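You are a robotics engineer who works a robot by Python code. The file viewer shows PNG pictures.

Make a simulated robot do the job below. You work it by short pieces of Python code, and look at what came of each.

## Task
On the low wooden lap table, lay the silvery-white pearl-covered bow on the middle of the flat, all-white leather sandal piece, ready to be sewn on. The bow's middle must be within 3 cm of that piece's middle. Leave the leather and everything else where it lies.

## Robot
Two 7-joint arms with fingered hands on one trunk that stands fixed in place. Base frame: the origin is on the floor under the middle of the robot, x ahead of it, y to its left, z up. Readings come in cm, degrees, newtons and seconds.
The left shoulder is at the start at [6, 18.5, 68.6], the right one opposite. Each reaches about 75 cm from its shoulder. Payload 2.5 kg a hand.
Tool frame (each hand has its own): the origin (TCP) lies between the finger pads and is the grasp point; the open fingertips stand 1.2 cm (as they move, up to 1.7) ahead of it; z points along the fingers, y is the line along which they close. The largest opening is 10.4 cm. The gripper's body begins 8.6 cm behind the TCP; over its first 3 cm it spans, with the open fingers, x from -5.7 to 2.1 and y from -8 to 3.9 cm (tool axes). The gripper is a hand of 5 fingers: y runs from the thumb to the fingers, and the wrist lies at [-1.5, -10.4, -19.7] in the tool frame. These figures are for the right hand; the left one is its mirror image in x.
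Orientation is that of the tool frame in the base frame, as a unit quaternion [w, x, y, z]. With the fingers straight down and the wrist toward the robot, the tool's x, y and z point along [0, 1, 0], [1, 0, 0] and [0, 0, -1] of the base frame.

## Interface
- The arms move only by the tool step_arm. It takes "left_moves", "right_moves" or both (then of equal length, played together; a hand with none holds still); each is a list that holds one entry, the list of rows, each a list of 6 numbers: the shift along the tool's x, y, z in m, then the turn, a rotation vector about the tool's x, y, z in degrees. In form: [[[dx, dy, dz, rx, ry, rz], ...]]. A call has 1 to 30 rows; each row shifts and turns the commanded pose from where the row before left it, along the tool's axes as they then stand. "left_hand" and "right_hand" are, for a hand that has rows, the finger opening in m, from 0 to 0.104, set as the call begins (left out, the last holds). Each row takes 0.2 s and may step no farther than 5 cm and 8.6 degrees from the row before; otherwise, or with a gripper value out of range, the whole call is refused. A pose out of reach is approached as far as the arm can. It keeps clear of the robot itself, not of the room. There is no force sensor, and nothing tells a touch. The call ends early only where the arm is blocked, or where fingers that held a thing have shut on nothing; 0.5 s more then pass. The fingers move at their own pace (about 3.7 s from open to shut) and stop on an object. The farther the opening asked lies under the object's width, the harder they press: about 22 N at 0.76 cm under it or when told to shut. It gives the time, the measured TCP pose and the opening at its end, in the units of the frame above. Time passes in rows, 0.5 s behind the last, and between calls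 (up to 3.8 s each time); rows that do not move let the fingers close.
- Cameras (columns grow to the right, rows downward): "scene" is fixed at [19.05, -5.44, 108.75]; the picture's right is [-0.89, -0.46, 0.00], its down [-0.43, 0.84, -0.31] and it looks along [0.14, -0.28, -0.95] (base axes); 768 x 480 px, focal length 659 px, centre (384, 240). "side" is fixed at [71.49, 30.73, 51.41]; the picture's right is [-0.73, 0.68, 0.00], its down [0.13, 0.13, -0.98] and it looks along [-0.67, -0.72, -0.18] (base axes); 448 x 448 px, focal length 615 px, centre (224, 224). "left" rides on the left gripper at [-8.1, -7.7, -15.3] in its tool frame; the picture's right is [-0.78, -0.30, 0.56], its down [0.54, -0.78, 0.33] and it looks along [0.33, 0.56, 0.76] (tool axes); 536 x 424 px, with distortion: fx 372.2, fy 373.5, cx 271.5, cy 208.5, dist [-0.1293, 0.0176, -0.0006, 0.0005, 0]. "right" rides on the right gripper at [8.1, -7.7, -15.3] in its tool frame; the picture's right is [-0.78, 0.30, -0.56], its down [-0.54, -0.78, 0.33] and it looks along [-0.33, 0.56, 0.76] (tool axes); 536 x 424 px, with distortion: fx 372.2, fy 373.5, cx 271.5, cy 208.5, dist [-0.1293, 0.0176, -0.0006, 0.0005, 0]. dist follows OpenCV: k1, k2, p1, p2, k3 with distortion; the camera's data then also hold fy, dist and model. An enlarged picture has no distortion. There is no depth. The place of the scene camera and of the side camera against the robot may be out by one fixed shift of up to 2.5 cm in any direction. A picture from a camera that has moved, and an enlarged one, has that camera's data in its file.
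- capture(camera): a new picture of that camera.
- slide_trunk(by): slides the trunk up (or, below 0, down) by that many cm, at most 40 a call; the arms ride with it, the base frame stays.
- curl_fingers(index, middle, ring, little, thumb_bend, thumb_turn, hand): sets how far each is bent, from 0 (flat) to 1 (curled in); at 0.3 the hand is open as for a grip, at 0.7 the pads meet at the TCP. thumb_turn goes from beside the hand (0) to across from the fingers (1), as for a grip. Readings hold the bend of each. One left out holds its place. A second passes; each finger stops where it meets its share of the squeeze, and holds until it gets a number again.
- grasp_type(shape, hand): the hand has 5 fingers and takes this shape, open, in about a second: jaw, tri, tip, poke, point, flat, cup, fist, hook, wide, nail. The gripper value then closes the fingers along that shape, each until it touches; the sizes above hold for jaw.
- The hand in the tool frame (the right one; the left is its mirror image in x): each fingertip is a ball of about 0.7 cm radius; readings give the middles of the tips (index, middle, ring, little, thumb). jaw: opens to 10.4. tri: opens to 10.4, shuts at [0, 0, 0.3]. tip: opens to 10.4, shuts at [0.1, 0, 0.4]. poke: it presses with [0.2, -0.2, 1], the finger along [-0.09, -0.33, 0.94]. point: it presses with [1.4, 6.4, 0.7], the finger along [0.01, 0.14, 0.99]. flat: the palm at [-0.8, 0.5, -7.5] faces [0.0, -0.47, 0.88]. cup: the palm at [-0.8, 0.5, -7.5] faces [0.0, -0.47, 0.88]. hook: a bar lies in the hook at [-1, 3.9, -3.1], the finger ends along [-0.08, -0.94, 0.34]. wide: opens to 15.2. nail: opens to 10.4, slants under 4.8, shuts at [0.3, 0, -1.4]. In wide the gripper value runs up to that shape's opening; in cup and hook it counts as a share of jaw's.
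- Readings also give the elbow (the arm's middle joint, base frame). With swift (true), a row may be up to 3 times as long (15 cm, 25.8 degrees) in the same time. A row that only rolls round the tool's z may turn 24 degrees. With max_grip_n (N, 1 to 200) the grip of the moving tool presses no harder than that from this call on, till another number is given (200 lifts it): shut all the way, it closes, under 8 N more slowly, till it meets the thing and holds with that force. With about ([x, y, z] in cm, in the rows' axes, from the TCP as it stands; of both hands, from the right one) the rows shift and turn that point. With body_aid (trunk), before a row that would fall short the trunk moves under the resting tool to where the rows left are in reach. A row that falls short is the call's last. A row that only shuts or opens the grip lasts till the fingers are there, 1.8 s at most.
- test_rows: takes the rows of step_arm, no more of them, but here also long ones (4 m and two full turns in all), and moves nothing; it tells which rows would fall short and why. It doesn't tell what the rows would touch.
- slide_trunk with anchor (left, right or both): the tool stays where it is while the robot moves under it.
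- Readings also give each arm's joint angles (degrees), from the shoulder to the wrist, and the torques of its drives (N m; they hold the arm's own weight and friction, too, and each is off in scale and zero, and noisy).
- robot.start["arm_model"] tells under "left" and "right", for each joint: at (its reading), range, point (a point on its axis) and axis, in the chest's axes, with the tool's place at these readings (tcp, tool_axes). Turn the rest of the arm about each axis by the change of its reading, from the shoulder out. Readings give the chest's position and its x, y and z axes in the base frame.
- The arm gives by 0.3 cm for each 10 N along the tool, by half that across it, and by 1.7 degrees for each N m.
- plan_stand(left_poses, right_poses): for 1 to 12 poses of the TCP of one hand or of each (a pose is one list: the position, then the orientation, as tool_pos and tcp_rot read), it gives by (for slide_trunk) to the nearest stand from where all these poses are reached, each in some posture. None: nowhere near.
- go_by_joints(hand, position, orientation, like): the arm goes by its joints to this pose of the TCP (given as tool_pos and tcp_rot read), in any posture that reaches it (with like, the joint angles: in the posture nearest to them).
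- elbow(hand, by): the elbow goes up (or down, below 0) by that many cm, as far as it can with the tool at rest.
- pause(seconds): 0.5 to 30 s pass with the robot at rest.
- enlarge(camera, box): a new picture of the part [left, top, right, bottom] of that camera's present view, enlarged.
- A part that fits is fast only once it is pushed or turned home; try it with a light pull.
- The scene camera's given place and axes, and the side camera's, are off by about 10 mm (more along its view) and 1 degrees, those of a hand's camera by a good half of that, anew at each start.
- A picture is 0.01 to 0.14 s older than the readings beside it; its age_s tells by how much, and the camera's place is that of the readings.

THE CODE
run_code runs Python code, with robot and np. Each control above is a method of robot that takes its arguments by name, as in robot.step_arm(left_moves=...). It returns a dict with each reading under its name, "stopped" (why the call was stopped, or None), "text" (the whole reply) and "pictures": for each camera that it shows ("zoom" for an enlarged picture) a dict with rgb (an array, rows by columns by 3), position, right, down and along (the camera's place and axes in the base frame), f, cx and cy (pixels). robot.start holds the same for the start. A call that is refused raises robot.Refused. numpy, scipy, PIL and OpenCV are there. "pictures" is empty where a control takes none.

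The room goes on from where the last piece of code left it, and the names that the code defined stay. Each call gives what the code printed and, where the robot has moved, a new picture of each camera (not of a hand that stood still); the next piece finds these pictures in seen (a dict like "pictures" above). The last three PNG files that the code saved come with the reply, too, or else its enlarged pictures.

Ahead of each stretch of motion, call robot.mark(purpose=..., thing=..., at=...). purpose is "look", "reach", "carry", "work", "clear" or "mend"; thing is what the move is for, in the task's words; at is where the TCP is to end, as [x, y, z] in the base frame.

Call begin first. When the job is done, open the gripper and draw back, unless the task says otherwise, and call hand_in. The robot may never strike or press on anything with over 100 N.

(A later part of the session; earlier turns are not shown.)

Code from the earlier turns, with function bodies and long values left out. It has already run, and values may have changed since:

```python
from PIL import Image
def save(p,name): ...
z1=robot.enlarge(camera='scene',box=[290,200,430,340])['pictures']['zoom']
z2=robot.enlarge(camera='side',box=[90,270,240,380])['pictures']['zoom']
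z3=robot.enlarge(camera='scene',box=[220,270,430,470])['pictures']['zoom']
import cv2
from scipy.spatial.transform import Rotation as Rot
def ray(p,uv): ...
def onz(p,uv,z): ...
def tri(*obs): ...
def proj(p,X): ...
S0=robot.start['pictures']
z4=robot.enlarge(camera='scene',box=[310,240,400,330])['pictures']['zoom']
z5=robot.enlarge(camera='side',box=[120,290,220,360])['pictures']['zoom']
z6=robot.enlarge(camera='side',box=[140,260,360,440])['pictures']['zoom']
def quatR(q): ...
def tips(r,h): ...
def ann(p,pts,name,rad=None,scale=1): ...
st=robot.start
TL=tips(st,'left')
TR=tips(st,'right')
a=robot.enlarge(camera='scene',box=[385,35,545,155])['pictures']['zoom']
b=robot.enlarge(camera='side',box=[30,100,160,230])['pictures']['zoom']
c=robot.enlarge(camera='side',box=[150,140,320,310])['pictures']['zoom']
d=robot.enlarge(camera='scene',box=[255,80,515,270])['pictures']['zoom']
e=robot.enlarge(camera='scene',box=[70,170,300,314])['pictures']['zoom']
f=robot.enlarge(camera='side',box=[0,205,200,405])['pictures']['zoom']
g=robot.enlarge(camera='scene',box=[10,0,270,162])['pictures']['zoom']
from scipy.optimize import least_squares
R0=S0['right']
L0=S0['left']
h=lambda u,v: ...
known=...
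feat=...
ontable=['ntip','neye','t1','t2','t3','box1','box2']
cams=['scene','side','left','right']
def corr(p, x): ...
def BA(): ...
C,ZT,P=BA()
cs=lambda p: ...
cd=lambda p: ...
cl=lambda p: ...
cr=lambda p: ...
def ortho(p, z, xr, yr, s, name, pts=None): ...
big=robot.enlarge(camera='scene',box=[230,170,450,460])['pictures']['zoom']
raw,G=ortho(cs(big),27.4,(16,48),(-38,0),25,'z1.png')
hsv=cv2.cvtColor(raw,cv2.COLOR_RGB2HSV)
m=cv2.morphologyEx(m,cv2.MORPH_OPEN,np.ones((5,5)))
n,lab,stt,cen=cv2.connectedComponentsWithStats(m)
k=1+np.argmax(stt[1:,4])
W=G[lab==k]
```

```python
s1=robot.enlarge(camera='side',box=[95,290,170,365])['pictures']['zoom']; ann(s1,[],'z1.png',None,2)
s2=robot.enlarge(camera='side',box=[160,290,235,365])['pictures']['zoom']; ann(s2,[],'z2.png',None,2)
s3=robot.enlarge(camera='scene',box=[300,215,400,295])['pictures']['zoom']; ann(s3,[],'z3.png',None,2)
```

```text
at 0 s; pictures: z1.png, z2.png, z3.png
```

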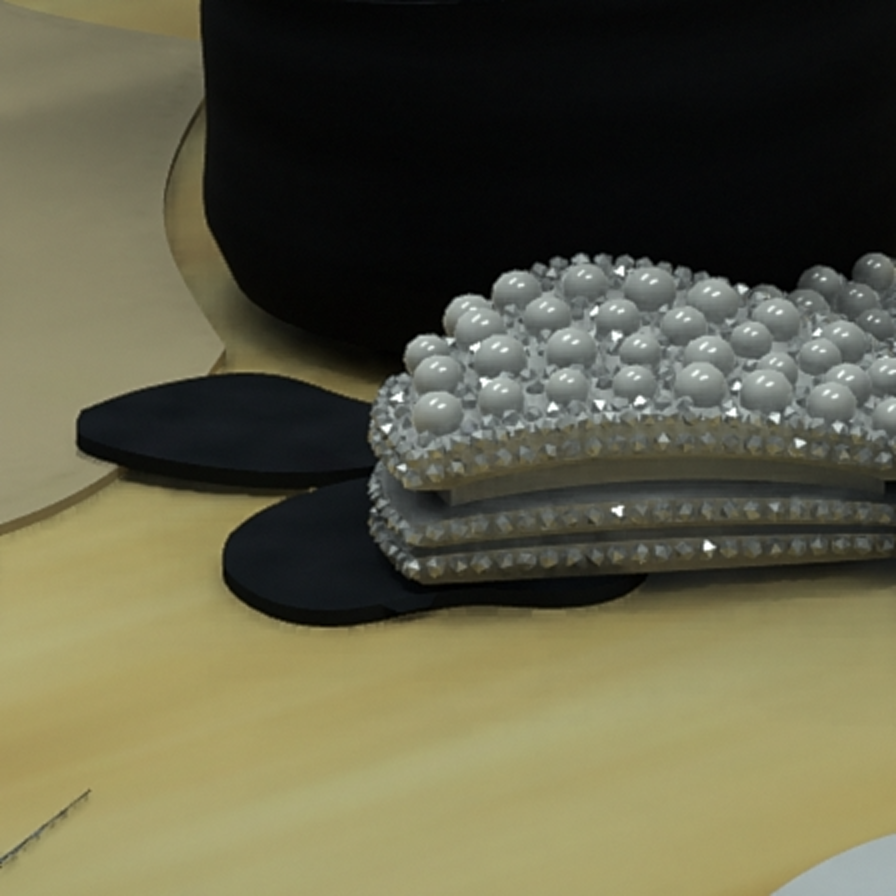

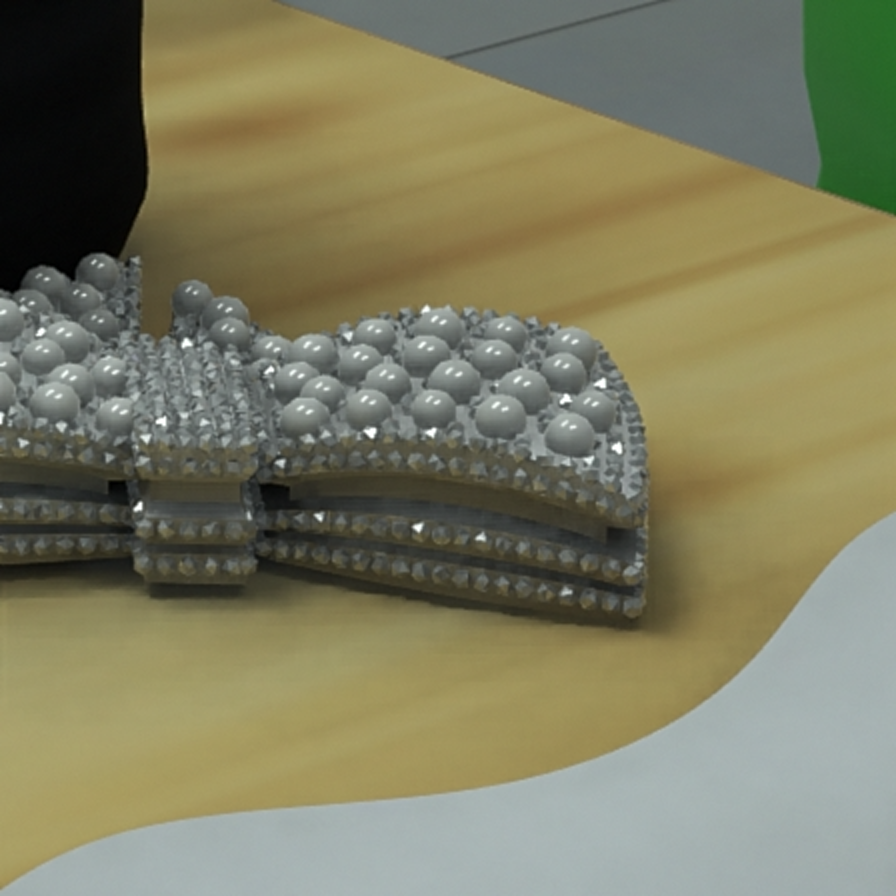

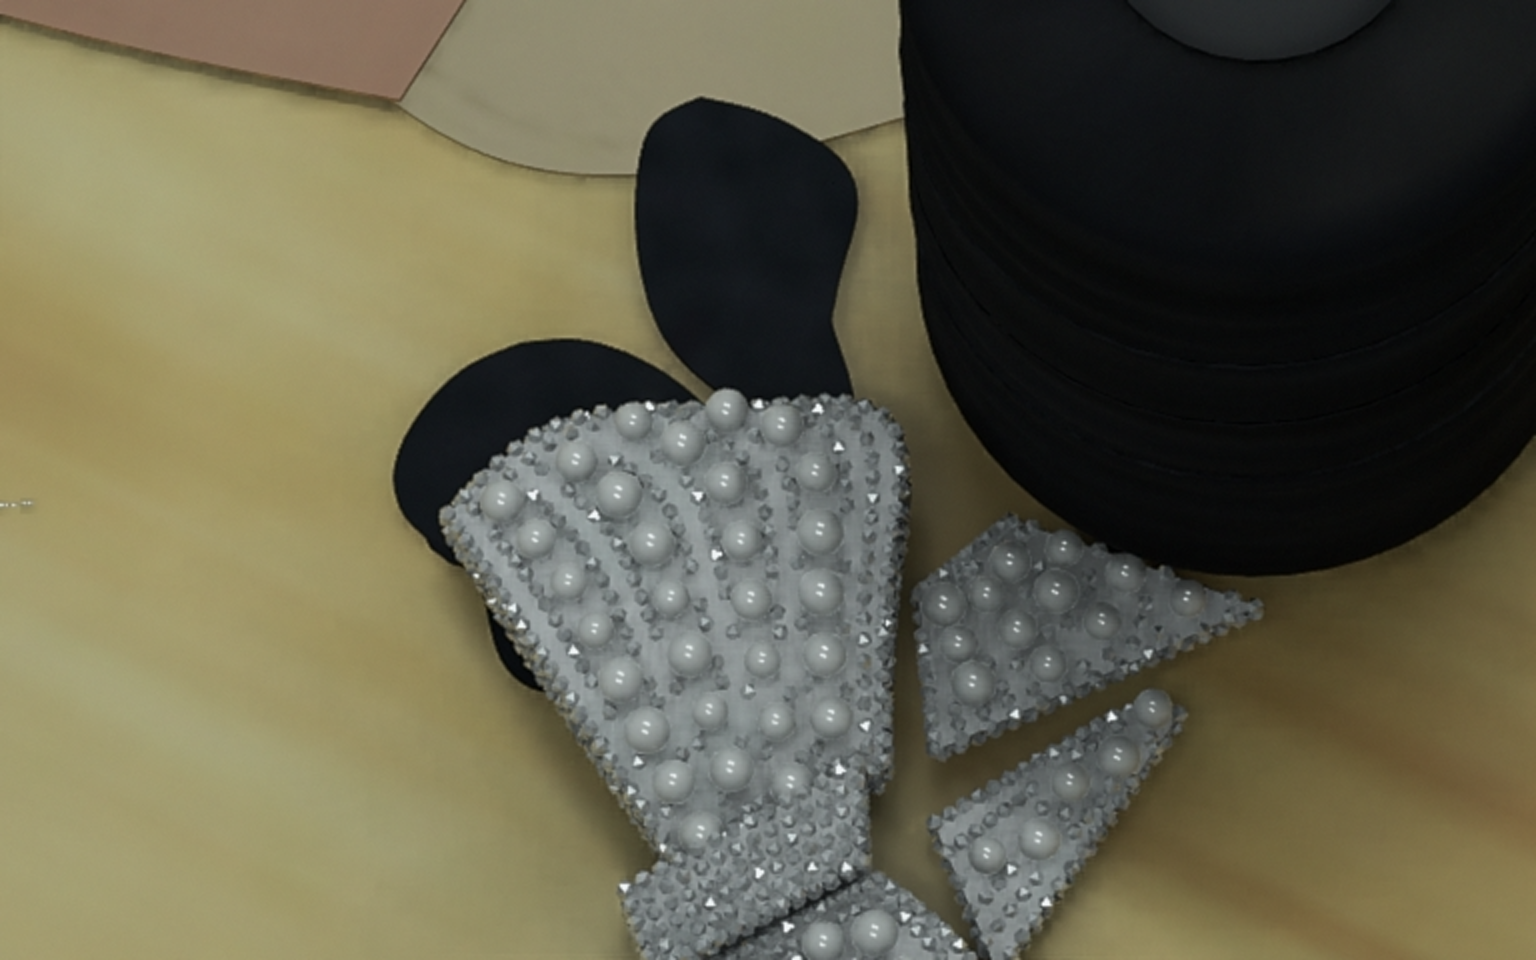

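```python
print('black2',tri((cs(s3),h(698,98)),(cd(s1),h(82,410))))
print('black1',tri((cs(s3),h(428,540)),(cd(s1),h(385,606))))
print('pearl a',tri((cs(s3),h(501,500)),(cd(s1),h(437,414))))
print('pearl b',tri((cs(s3),h(726,410)),(cd(s1),h(468,316))))
print('pearl c',tri((cs(s3),h(647,730)),(cd(s1),h(766,392))))
print('far corner top',tri((cs(s3),h(447,515)),(cd(s1),h(405,462))))
print('near corner top',tri((cs(z4),(330,448)),(cd(s2),h(637,503))))
def Rdown(yaw):
    y=np.array([np.cos(np.radians(yaw)),np.sin(np.radians(yaw)),0]); z=np.array([0,0,-1.]); return np.array([np.cross(y,z),y,z]).T
def Rq(R):
    q=Rot.from_matrix(R).as_quat(); return [q[3],q[0],q[1],q[2]]
YAW=-50
RG=Rdown(YAW); PG=np.array([31.65,-22.7,28.5])
tp=np.array([[-0.6,5.4,.3],[1.1,5.4,.4],[2.8,5.5,0],[4.3,5.2,-1.9],[0,-5.4,.2],[-0.6,6.7,.3],[1.1,6.7,.4],[0,-6.7,.2]])
ortho(cs(z1),28.3,(22,42),(-36,-14),45,'z1.png',PG+tp@RG.T)
PP=np.array([30.4,-10.5,28.8])
print(robot.plan_stand(left_poses=[list(PG)+Rq(RG),list(PG+[0,0,8])+Rq(RG),list(PP)+Rq(RG),list(PP+[0,0,12])+Rq(RG)])['text'])
def rows_from(p0,Rm0,poses):
    rows=[];p=np.array(p0,float);R=Rm0
    for q,Q in poses:
        rows.append([float(v) for v in np.r_[R.T@(np.array(q)-p)/100,np.degrees(Rot.from_matrix(R.T@Q).as_rotvec())]]); p=np.array(q,float);R=Q
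    return rows
p0=np.array(st['left_tool_pos']);Rm0=quatR(st['left_tcp_rot'])
print(robot.test_rows(left_moves=[rows_from(p0,Rm0,[(PG+[0,0,7],RG),(PG,RG),(PG+[0,0,4],RG),(PP+[0,0,4],RG),(PP,RG),(PP+[0,0,12],RG)])])['text'])
```

```text
black2 (array([ 36.45, -30.01,  27.38]), [0.01, 0.01])
black1 (array([ 36.8 , -24.16,  27.16]), [0.04, 0.04])
pearl a (array([ 35.94, -24.55,  28.7 ]), [0.01, 0.01])
pearl b (array([ 34.22, -26.55,  28.72]), [0.02, 0.02])
pearl c (array([ 33.33, -22.97,  28.7 ]), [0.02, 0.02])
far corner top (array([ 36.48, -24.23,  28.45]), [0.05, 0.05])
near corner top (array([ 29.91, -17.73,  28.2 ]), [0.01, 0.01])
by: -10.0
every row is in reach
left fingertips at the last pose, as now bent (base frame): [[33.8, -15.3, 40.5], [35.1, -14.3, 40.4], [36.5, -13.2, 40.8], [37.4, -12.0, 42.7], [26.7, -5.9, 40.6]]
at 0 s; pictures: scene, side, z1.png
```

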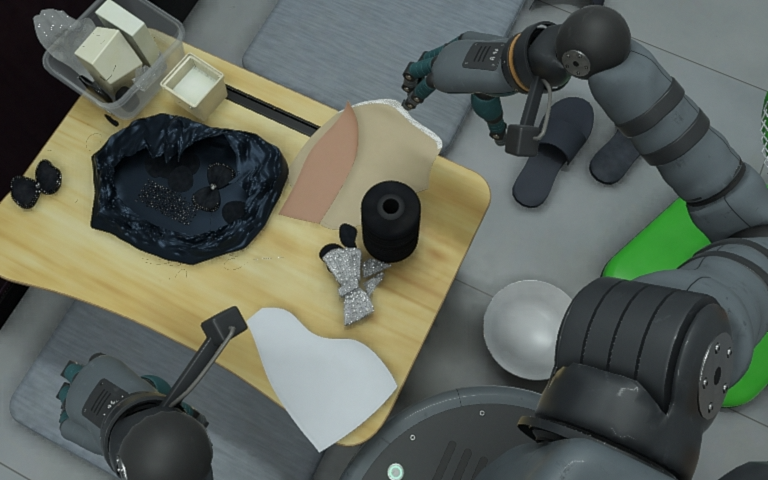

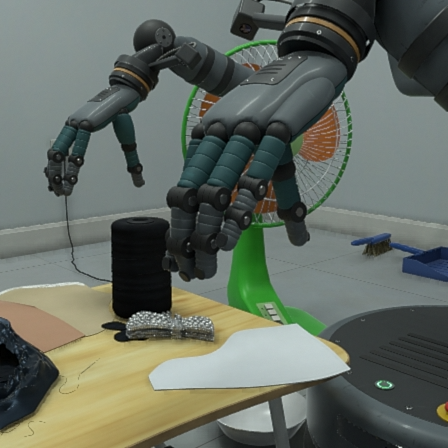

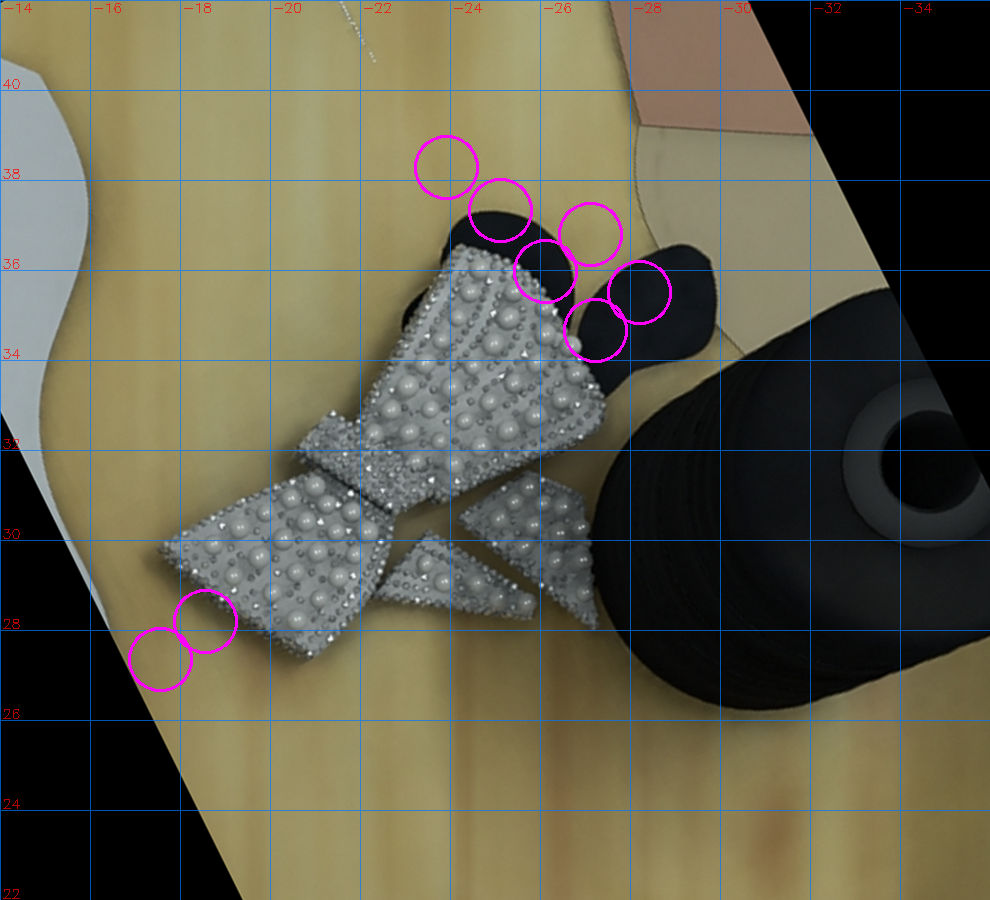

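```python
RR=quatR(st['right_tcp_rot']);pr=np.array(st['right_tool_pos'])
kn=[]
for n,u1,u2,u3 in [('pip',(194,258),h(342,422),h(641,349)),('dip',(164,284),h(301,550),h(594,366))]:
    X,er=tri((cs(a),u1),(cd(b),u2),(cr(R0),u3)); t=RR.T@(X-pr); print(n,t,er); kn.append(t*[-1,1,1])
X,er=tri((cd(b),h(386,188)),(cr(R0),h(797,332))); t=RR.T@(X-pr); print('mcp centre',t,er); kn.append(t*[-1,1,1]+[-1,0,0])
sp=P['sp']; q=cd(f); print('spool r',68*((sp-q['position'])@q['along'])/q['f'])
RG=Rdown(-50)@Rot.from_rotvec(np.radians([-1.5,-4,0])).as_matrix(); PG=np.array([31.6,-22.75,28.3])
print(PG+tp@RG.T)
K=PG+np.array(kn)@RG.T; print(K,np.linalg.norm(K[:,:2]-sp[:2],axis=1))
# leather outline heights
def outline(p):
    hsv=cv2.cvtColor(np.asarray(p['rgb']).astype(np.uint8),cv2.COLOR_RGB2HSV); m=((hsv[...,1]<45)&(hsv[...,2]>125)).astype(np.uint8)
    m=cv2.morphologyEx(m,cv2.MORPH_OPEN,np.ones((3,3))); return m
ms=outline(z3); n,lab,_,_=cv2.connectedComponentsWithStats(ms); cs_=max(cv2.findContours((lab==lab[260,380]).astype(np.uint8),0,1)[0],key=len)[:,0]
for uv in [(18,301),(60,268),(110,262),(150,254),(175,232),(200,209),(250,201),(319,196),(380,243),(428,288),(350,309),(250,321),(130,327),(30,329)]:
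    zs=np.arange(26.8,29,0.02); X=np.array([onz(cd(z6),uv,z) for z in zs]); U=proj(cs(z3),X)
    dd=np.linalg.norm(U[:,None]-cs_[None],axis=2).min(1); i=dd.argmin(); print(uv,X[i],round(dd[i],1))
```

```text
pip [ 1.61  4.32 -3.64] [0.02, 0.02, 0.03]
dip [ 1.44  5.2  -1.24] [0.02, 0.01, 0.02]
mcp centre [ 1.07  2.86 -7.94] [0.02, 0.02]
spool r 3.6889623521826835
[[ 34.6  -27.29  28.18]
 [ 35.9  -26.2   27.97]
 [ 37.28 -25.17  28.25]
 [ 38.3  -23.85  30.03]
 [ 28.12 -18.63  27.96]
 [ 35.44 -28.28  28.22]
 [ 36.74 -27.2   28.  ]
 [ 27.28 -17.64  27.93]]
[[ 33.28 -26.85  32.16]
 [ 33.89 -27.57  29.78]
 [ 32.14 -25.75  36.44]] [5.25 5.15 5.62]
(18, 301) [ 40.65 -14.79  27.46] 0.2
(60, 268) [ 37.25 -16.02  27.7 ] 0.4
(110, 262) [ 34.68 -15.29  27.5 ] 0.5
(150, 254) [ 32.29 -14.98  27.34] 0.0
(175, 232) [ 29.79 -15.81  27.6 ] 0.3
(200, 209) [ 27.26 -16.55  28.02] 0.7
(250, 201) [ 24.1  -15.83  27.88] 0.1
(319, 196) [ 20.62 -13.79  27.86] 0.4
(380, 243) [22.53 -7.93 27.36] 0.5
(428, 288) [25.65 -2.62 27.58] 0.2
(350, 309) [29.5  -4.17 27.2 ] 0.4
(250, 321) [33.83 -6.41 27.22] 0.4
(130, 327) [38.15 -9.72 27.16] 0.4
(30, 329) [ 41.57 -12.59  27.16] 0.2
at 0 s; pictures: none, as the robot has not moved
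```

```python
from scipy.spatial.transform import Slerp
def bez(ctrl,t):
    c_=np.array(ctrl,float)
    while len(c_)>1: c_=c_[:-1]*(1-t)+c_[1:]*t
    return c_[0]
def path(ctrl,Ra,Rb,n,rot_span=(0,1)):
    sl=Slerp([0,1],Rot.from_matrix([Ra,Rb]))
    ts=np.linspace(0,1,400); pts=np.array([bez(ctrl,t) for t in ts]); L=np.r_[0,np.cumsum(np.linalg.norm(np.diff(pts,axis=0),axis=1))]; L/=L[-1]
    out=[]
    for i in range(1,n+1):
        u=i/n; s=u*u*(3-2*u)
        out.append((bez(ctrl,np.interp(s,L,ts)),sl(np.clip((s-rot_span[0])/(rot_span[1]-rot_span[0]),0,1)).as_matrix()))
    return out
PH=PG+[0,0,3.5]
poses=path([p0,[37,-11,42],PH+[0.6,0.8,6],PH],Rm0,RG,14,(0,0.8))
rows=rows_from(p0,Rm0,poses)
pts_=np.r_[np.array(kn),[[-0.6,8.4,-1],[-1.6,7.5,-2.5],[-1.6,6,-4.5],[0,-8.3,-1]]]
print([round(float(np.linalg.norm((q+pts_@Q.T)[:,:2]-sp[:2],axis=1).min()),1) for q,Q in poses], np.linalg.norm(np.array(rows)[:,3:],axis=1).max())
t=robot.test_rows(left_moves=[rows])['text']; print(t)
if 'every row is in reach' in t:
    robot.mark(purpose='reach',thing='silvery-white pearl-covered bow',at=[float(v) for v in PG])
    r=robot.grasp_type(shape='wide',hand='left'); print(r['left_fingertips'],r['left_finger_gap'])
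    r=robot.step_arm(left_moves=[rows],left_hand=0.114); print(r['text'])
    cmd=poses[-1]
```

```text
[30.5, 29.8, 28.5, 26.0, 23.1, 20.1, 16.9, 13.9, 10.7, 8.0, 6.5, 5.6, 5.2, 5.1] 6.6743569517546035
every row is in reach
left fingertips at the last pose, as now bent (base frame): [[35.0, -27.5, 31.7], [36.3, -26.5, 31.5], [37.7, -25.5, 31.8], [38.7, -24.2, 33.6], [27.9, -18.2, 31.4]]
[[-0.52, 8.18, -1.29], [1.15, 8.23, -1.19], [2.77, 7.85, -1.27], [4.36, 7.27, -3.29], [0.0, -8.29, -1.45]] 14.96
time_s: 4.7
left_tool_pos: [31.54, -22.71, 31.74]
left_tcp_rot: [0.025, 0.939, 0.341, -0.026]
left_finger_gap: 11.19
left_shape: wide
left_bend: [0.27, 0.28, 0.27, 0.24, 0.38, 0.97]
left_fingertips: [[-0.59, 6.37, 0.03], [1.07, 6.38, 0.21], [2.85, 6.41, -0.16], [4.31, 6.19, -2.32], [-0.03, -6.42, -0.1]]
left_joint angles: [48.2, -7.0, -88.7, 86.2, 22.9, -62.4, 48.3]
left_joint torques: [7.89, -3.67, 4.04, 2.66, -0.62, 0.52, 0.04]
left_elbow: [25.6, 13.27, 51.15]
right_tool_pos: [27.68, -43.1, 41.87]
right_tcp_rot: [-0.001, 0.708, 0.707, -0.001]
right_finger_gap: 10.38
right_shape: jaw
right_bend: [0.3, 0.3, 0.3, 0.3, 0.3, 0.97]
right_fingertips: [[0.63, 5.83, 0.28], [-1.07, 5.94, 0.42], [-2.81, 5.82, 0.06], [-4.32, 5.66, -1.81], [0.04, -5.91, 0.23]]
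right_joint angles: [-39.1, 39.6, 58.3, 121.8, 68.3, -77.0, -13.1]
right_joint torques: [1.03, 5.61, 3.1, 3.38, 0.13, 0.84, -0.05]
right_elbow: [-5.71, -37.12, 52.58]
left joints allow a turn about the tool's z of: [70.0, -20.0]
trunk travel left (down, up): [-24.1, 60.9]
chest position: [0.26, -0.17, 68.64]
chest axes: [[1.0, 0.0, -0.0019], [0.0, 1.0, 0.0027], [0.0019, -0.0027, 1.0]]
at 5 s; pictures: scene, left, side
```

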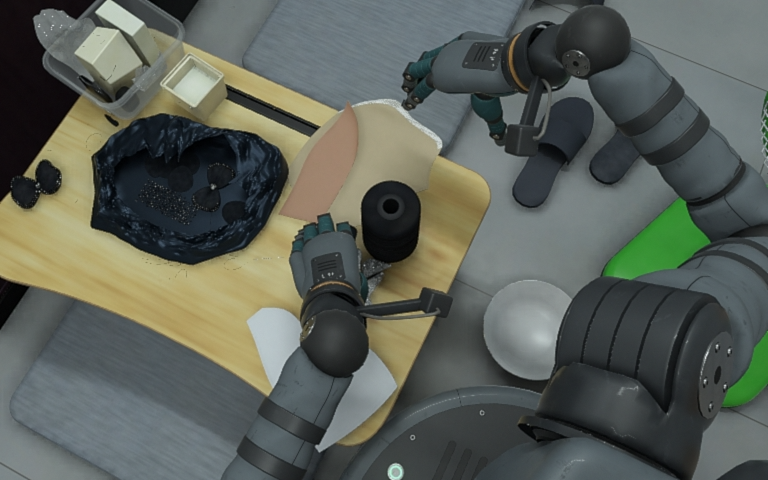

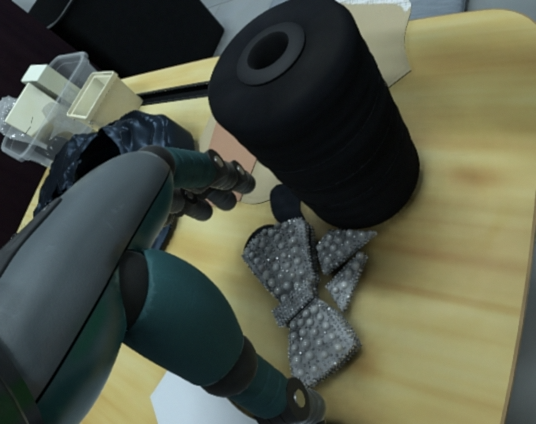

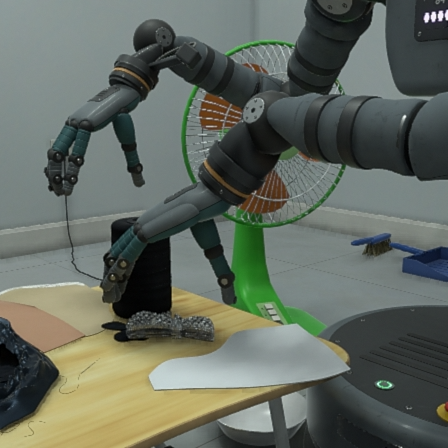

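```python
L1=seen['left']; T1=tips(r,'left'); print(T1)
bp=[[29.91,-17.73,28.2],[36.48,-24.23,28.45],[34.22,-26.55,28.72],[35.94,-24.55,28.7],[28.68,-25.84,27.7],[36.45,-30.01,27.38],P['w2'],P['sp'],P['b1']]
l1=robot.enlarge(camera='left',box=[170,150,420,424])['pictures']['zoom']; ann(cl(l1),bp,'z1.png',None,2)
s4=robot.enlarge(camera='side',box=[85,220,255,390])['pictures']['zoom']; ann(cd(s4),np.r_[T1,T1-[0,0,3.5]],'z2.png',0.7,2)
```

```text
[[ 35.18 -27.97  31.94]
 [ 36.45 -26.93  31.65]
 [ 37.84 -25.79  31.9 ]
 [ 38.89 -24.55  33.95]
 [ 27.4  -17.8   31.65]]
at 5 s; pictures: z1.png, z2.png
```

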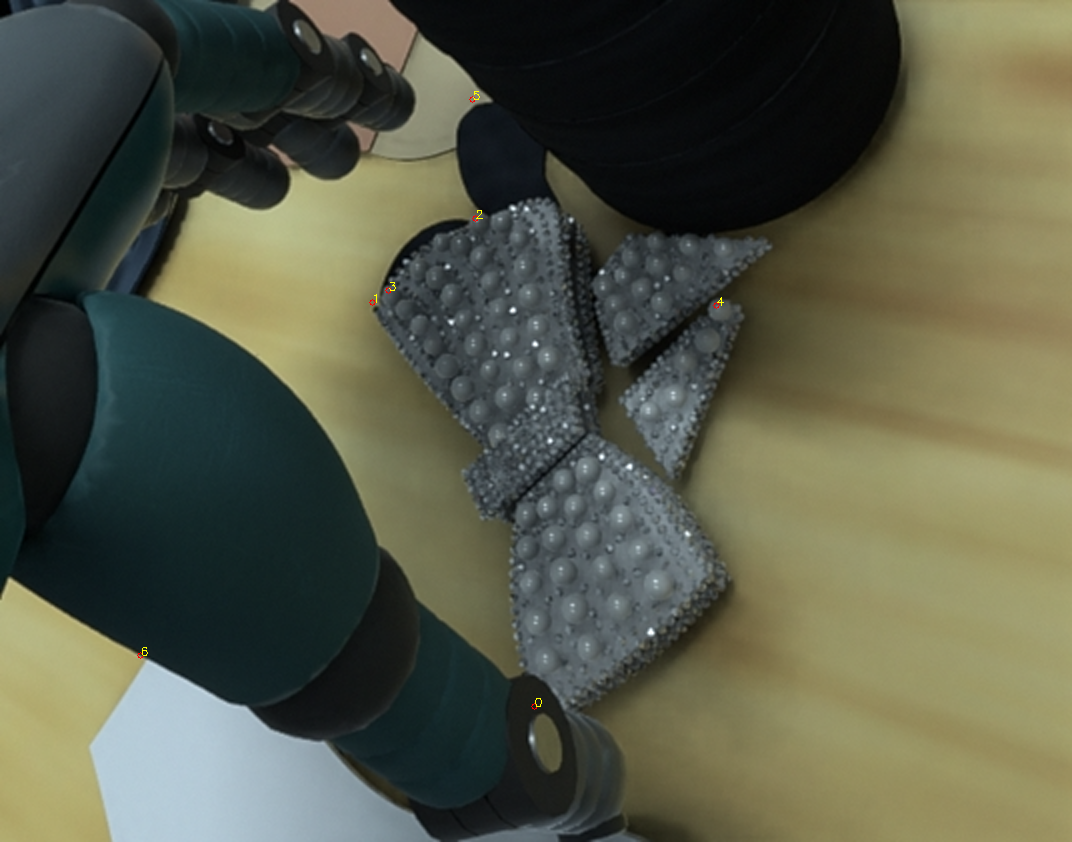

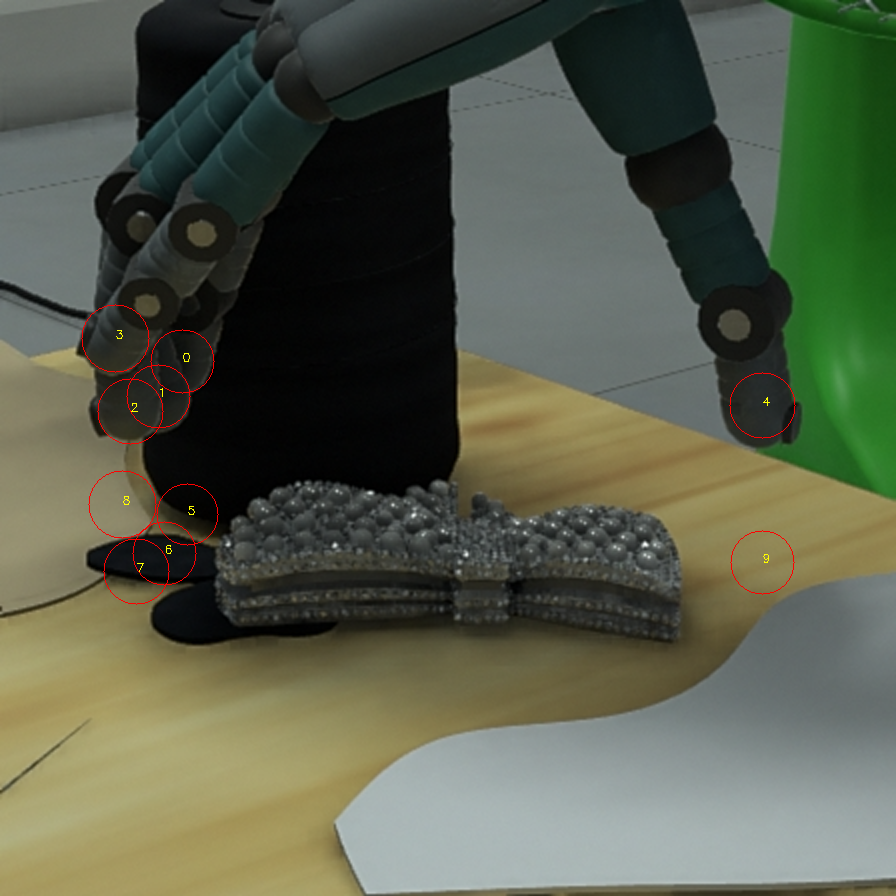

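```python
RG2=RG@Rot.from_rotvec(np.radians([1.0,0,0])).as_matrix(); PG2=PH+[-0.05,0,-3.33]
poses=path([cmd[0],PG2],cmd[1],RG2,5)
robot.mark(purpose='reach',thing='silvery-white pearl-covered bow',at=[float(v) for v in PG2])
r=robot.step_arm(left_moves=[rows_from(*cmd,poses)]); cmd=poses[-1]; print(r['stopped'],r['left_tool_pos'],r['left_joint torques'])
if not r['stopped']:
    r=robot.step_arm(left_moves=[[[0]*6]],left_hand=0.080,max_grip_n=6); print(r['text'])
T1=tips(r,'left'); print(T1)
l1=robot.enlarge(camera='left',box=[170,130,420,424])['pictures']['zoom']; ann(cl(l1),bp,'z1.png',None,2)
s4=robot.enlarge(camera='side',box=[85,220,255,390])['pictures']['zoom']; ann(cd(s4),[],'z2.png',0.7,2)
```

```text
None [31.66, -22.76, 28.51] [7.15, -4.2, 3.48, 2.6, -0.58, 0.68, 0.05]
time_s: 7.2
left_tool_pos: [31.71, -22.79, 28.56]
left_tcp_rot: [0.019, 0.939, 0.342, -0.028]
left_finger_gap: 8.85
left_shape: wide
left_bend: [0.4, 0.37, 0.42, 0.45, 0.32, 0.98]
left_fingertips: [[-0.61, 4.62, 0.45], [1.09, 4.9, 0.38], [2.71, 4.42, -0.03], [4.38, 4.3, -1.24], [-0.08, -5.64, 0.29]]
left_joint angles: [45.5, -7.9, -90.2, 80.2, 21.3, -57.7, 47.4]
left_joint torques: [7.44, -4.23, 3.08, 1.93, -0.34, 0.56, -0.07]
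left_elbow: [24.88, 12.8, 50.0]
right_tool_pos: [27.67, -43.09, 41.88]
right_tcp_rot: [-0.001, 0.708, 0.707, -0.001]
right_finger_gap: 10.38
right_shape: jaw
right_bend: [0.3, 0.3, 0.3, 0.3, 0.3, 0.97]
right_fingertips: [[0.63, 5.83, 0.28], [-1.07, 5.94, 0.42], [-2.81, 5.82, 0.06], [-4.32, 5.66, -1.81], [0.04, -5.91, 0.23]]
right_joint angles: [-39.1, 39.6, 58.3, 121.8, 68.3, -77.0, -13.1]
right_joint torques: [1.07, 5.64, 2.95, 3.34, 0.12, 0.89, -0.04]
right_elbow: [-5.71, -37.12, 52.58]
left joints allow a turn about the tool's z of: [60.0, -10.0]
trunk travel left (down, up): [-24.1, 60.9]
chest position: [0.25, -0.17, 68.65]
chest axes: [[1.0, 0.0, -0.0017], [0.0, 1.0, 0.0026], [0.0017, -0.0026, 1.0]]
[[ 34.2  -26.74  28.23]
 [ 35.68 -25.86  28.19]
 [ 36.63 -24.43  28.49]
 [ 37.87 -23.2   29.58]
 [ 28.01 -18.54  28.18]]
at 7 s; pictures: scene, left, side, z1.png, z2.png
```

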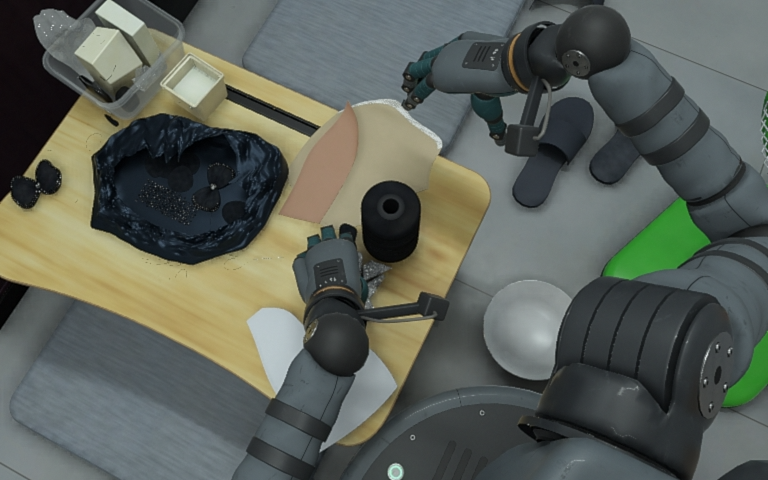

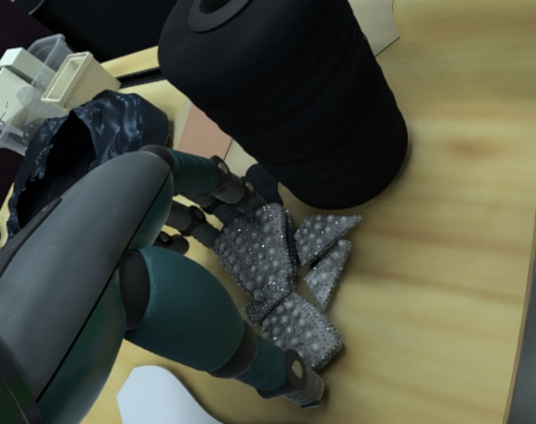

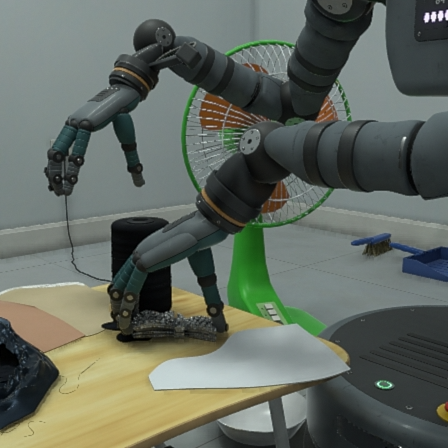

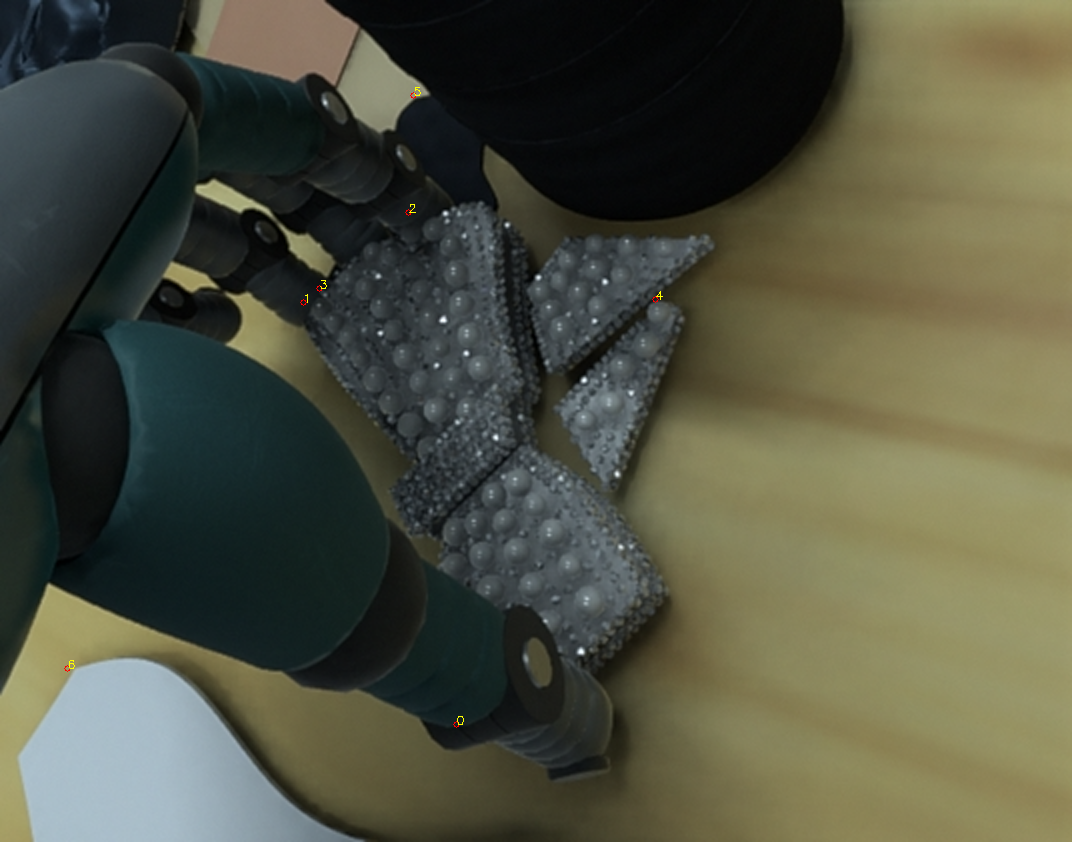

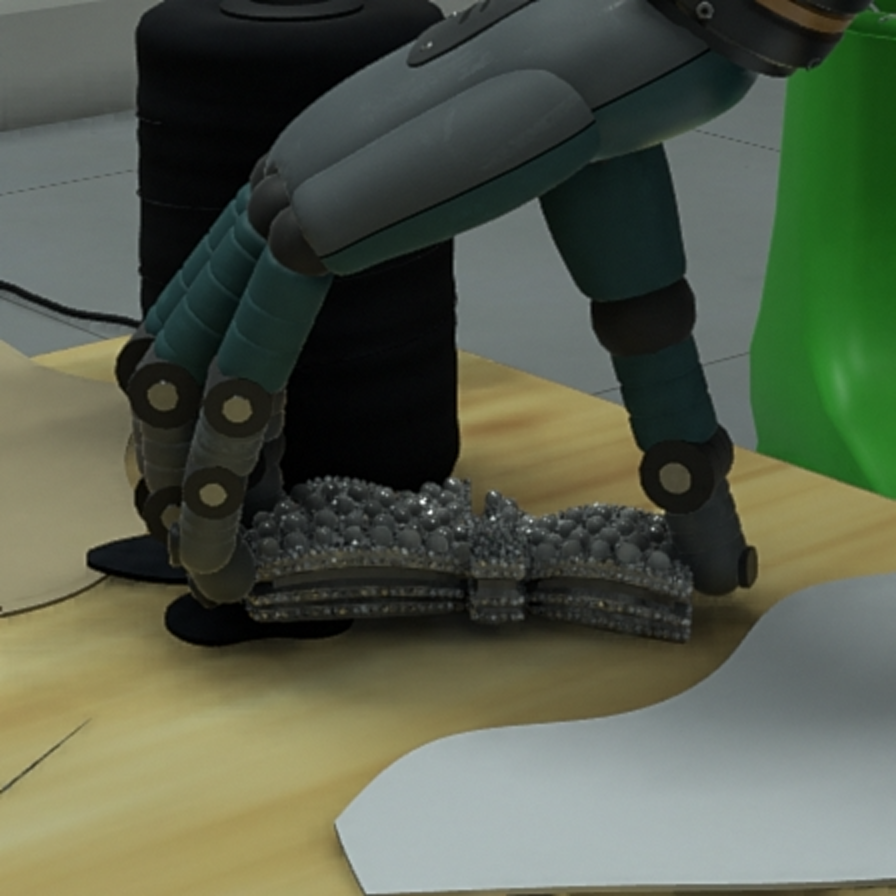

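```python
rg=r; lg=l1; sg=s4
PL=cmd[0]+[-0.1,1.5,2.8]
poses=path([cmd[0],cmd[0]+[0,0.15,2.0],PL],cmd[1],cmd[1],6)
robot.mark(purpose='carry',thing='silvery-white pearl-covered bow',at=[30.5,-10.7,29.0])
r=robot.step_arm(left_moves=[rows_from(*cmd,poses)]); cmd=poses[-1]; print(r['stopped'],r['left_tool_pos'],r['left_finger_gap'],r['left_fingertips'])
T1=tips(r,'left'); print(T1)
l1=robot.enlarge(camera='left',box=[170,130,420,424])['pictures']['zoom']; ann(cl(l1),[],'z1.png',None,2)
s4=robot.enlarge(camera='side',box=[85,220,255,390])['pictures']['zoom']; ann(cd(s4),[],'z2.png',0.7,2)
```

```text
None [31.55, -21.21, 31.28] 8.53 [[-0.59, 4.37, 0.38], [1.08, 4.7, 0.41], [2.68, 4.17, 0.05], [4.38, 4.3, -1.24], [-0.01, -5.17, 0.44]]
[[ 33.9  -24.95  31.01]
 [ 35.38 -24.14  30.88]
 [ 36.28 -22.69  31.12]
 [ 37.71 -21.62  32.3 ]
 [ 28.2  -17.28  30.76]]
at 9 s; pictures: scene, left, side, z1.png, z2.png
```

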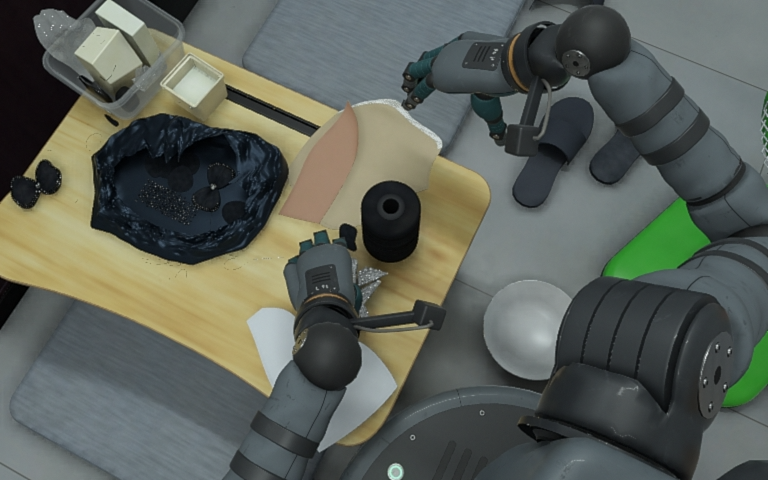

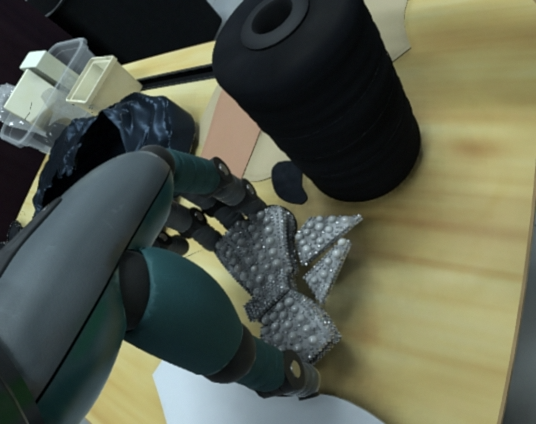

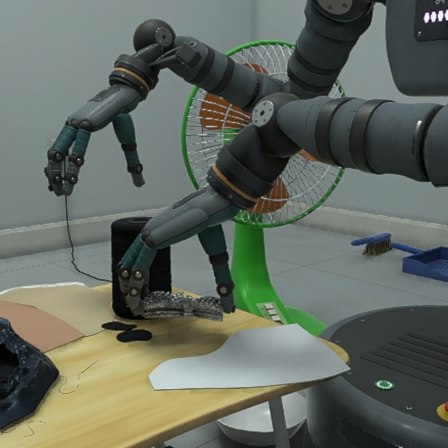

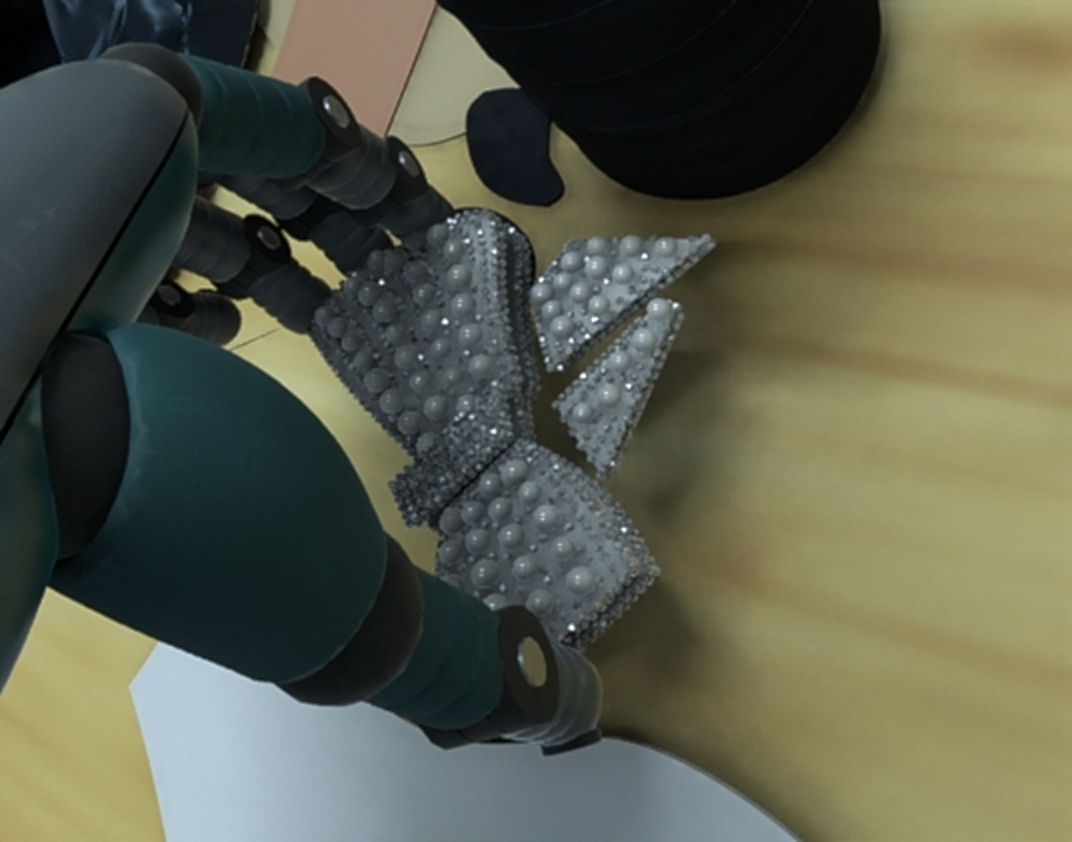

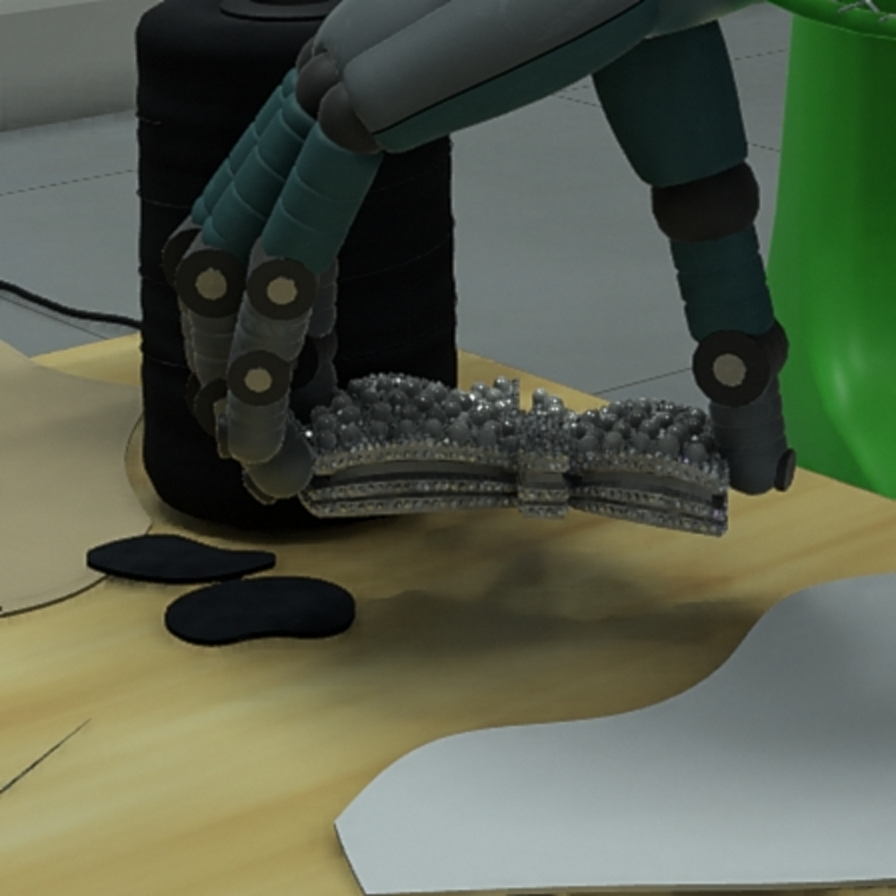

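```python
PP=np.array([30.6,-10.4,28.95]); RP=Rot.from_euler('z',8,degrees=True).as_matrix()@cmd[1]
poses=path([cmd[0],cmd[0]+[-0.2,3,2],PP+[0,0,5],PP],cmd[1],RP,11,(0,0.8))
rows=rows_from(*cmd,poses)
t=robot.test_rows(left_moves=[rows])['text']; print(t)
if 'every row is in reach' in t:
    robot.mark(purpose='carry',thing='silvery-white pearl-covered bow',at=[float(v) for v in PP])
    r=robot.step_arm(left_moves=[rows]); cmd=poses[-1]; print(r['text'])
    T1=tips(r,'left'); print(T1)
    l1=robot.enlarge(camera='left',box=[170,130,420,424])['pictures']['zoom']; ann(cl(l1),[],'z1.png',None,2)
    s4=robot.enlarge(camera='side',box=[170,270,340,440])['pictures']['zoom']; ann(cd(s4),[],'z2.png',0.7,2)
```

```text
every row is in reach
left fingertips at the last pose, as now bent (base frame): [[33.6, -13.8, 28.6], [34.9, -12.7, 28.5], [35.7, -11.2, 28.8], [36.8, -10.0, 30.0], [26.9, -6.9, 28.5]]
time_s: 11.4
left_tool_pos: [30.8, -10.27, 28.83]
left_tcp_rot: [0.016, 0.914, 0.404, -0.028]
left_finger_gap: 8.18
left_shape: wide
left_bend: [0.43, 0.41, 0.46, 0.47, 0.35, 0.98]
left_fingertips: [[-0.55, 4.32, 0.41], [1.1, 4.58, 0.43], [2.63, 3.92, 0.09], [4.29, 4.03, -1.18], [-0.13, -5.01, 0.39]]
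left_joint angles: [42.4, 17.4, -89.6, 109.1, 14.8, -65.0, 55.8]
left_joint torques: [7.01, -1.36, 3.69, 2.76, -0.68, 0.59, 0.01]
left_elbow: [23.47, 24.99, 49.31]
right_tool_pos: [27.68, -43.09, 41.87]
right_tcp_rot: [-0.001, 0.708, 0.707, -0.001]
right_finger_gap: 10.38
right_shape: jaw
right_bend: [0.3, 0.3, 0.3, 0.3, 0.3, 0.97]
right_fingertips: [[0.63, 5.83, 0.28], [-1.07, 5.94, 0.42], [-2.81, 5.82, 0.06], [-4.32, 5.66, -1.81], [0.04, -5.91, 0.23]]
right_joint angles: [-39.1, 39.6, 58.2, 121.6, 68.3, -76.9, -13.2]
right_joint torques: [1.03, 5.89, 2.98, 3.48, 0.14, 0.87, -0.04]
right_elbow: [-5.71, -37.12, 52.58]
left joints allow a turn about the tool's z of: [50.0, -60.0]
trunk travel left (down, up): [-24.1, 60.9]
chest position: [0.25, -0.12, 68.68]
chest axes: [[1.0, 0.0, -0.0018], [0.0, 1.0, 0.0019], [0.0018, -0.0019, 1.0]]
[[ 33.61 -13.6   28.48]
 [ 34.91 -12.56  28.36]
 [ 35.46 -10.97  28.6 ]
 [ 36.71  -9.76  29.76]
 [ 26.99  -7.01  28.42]]
at 11 s; pictures: scene, left, side, z1.png, z2.png
```

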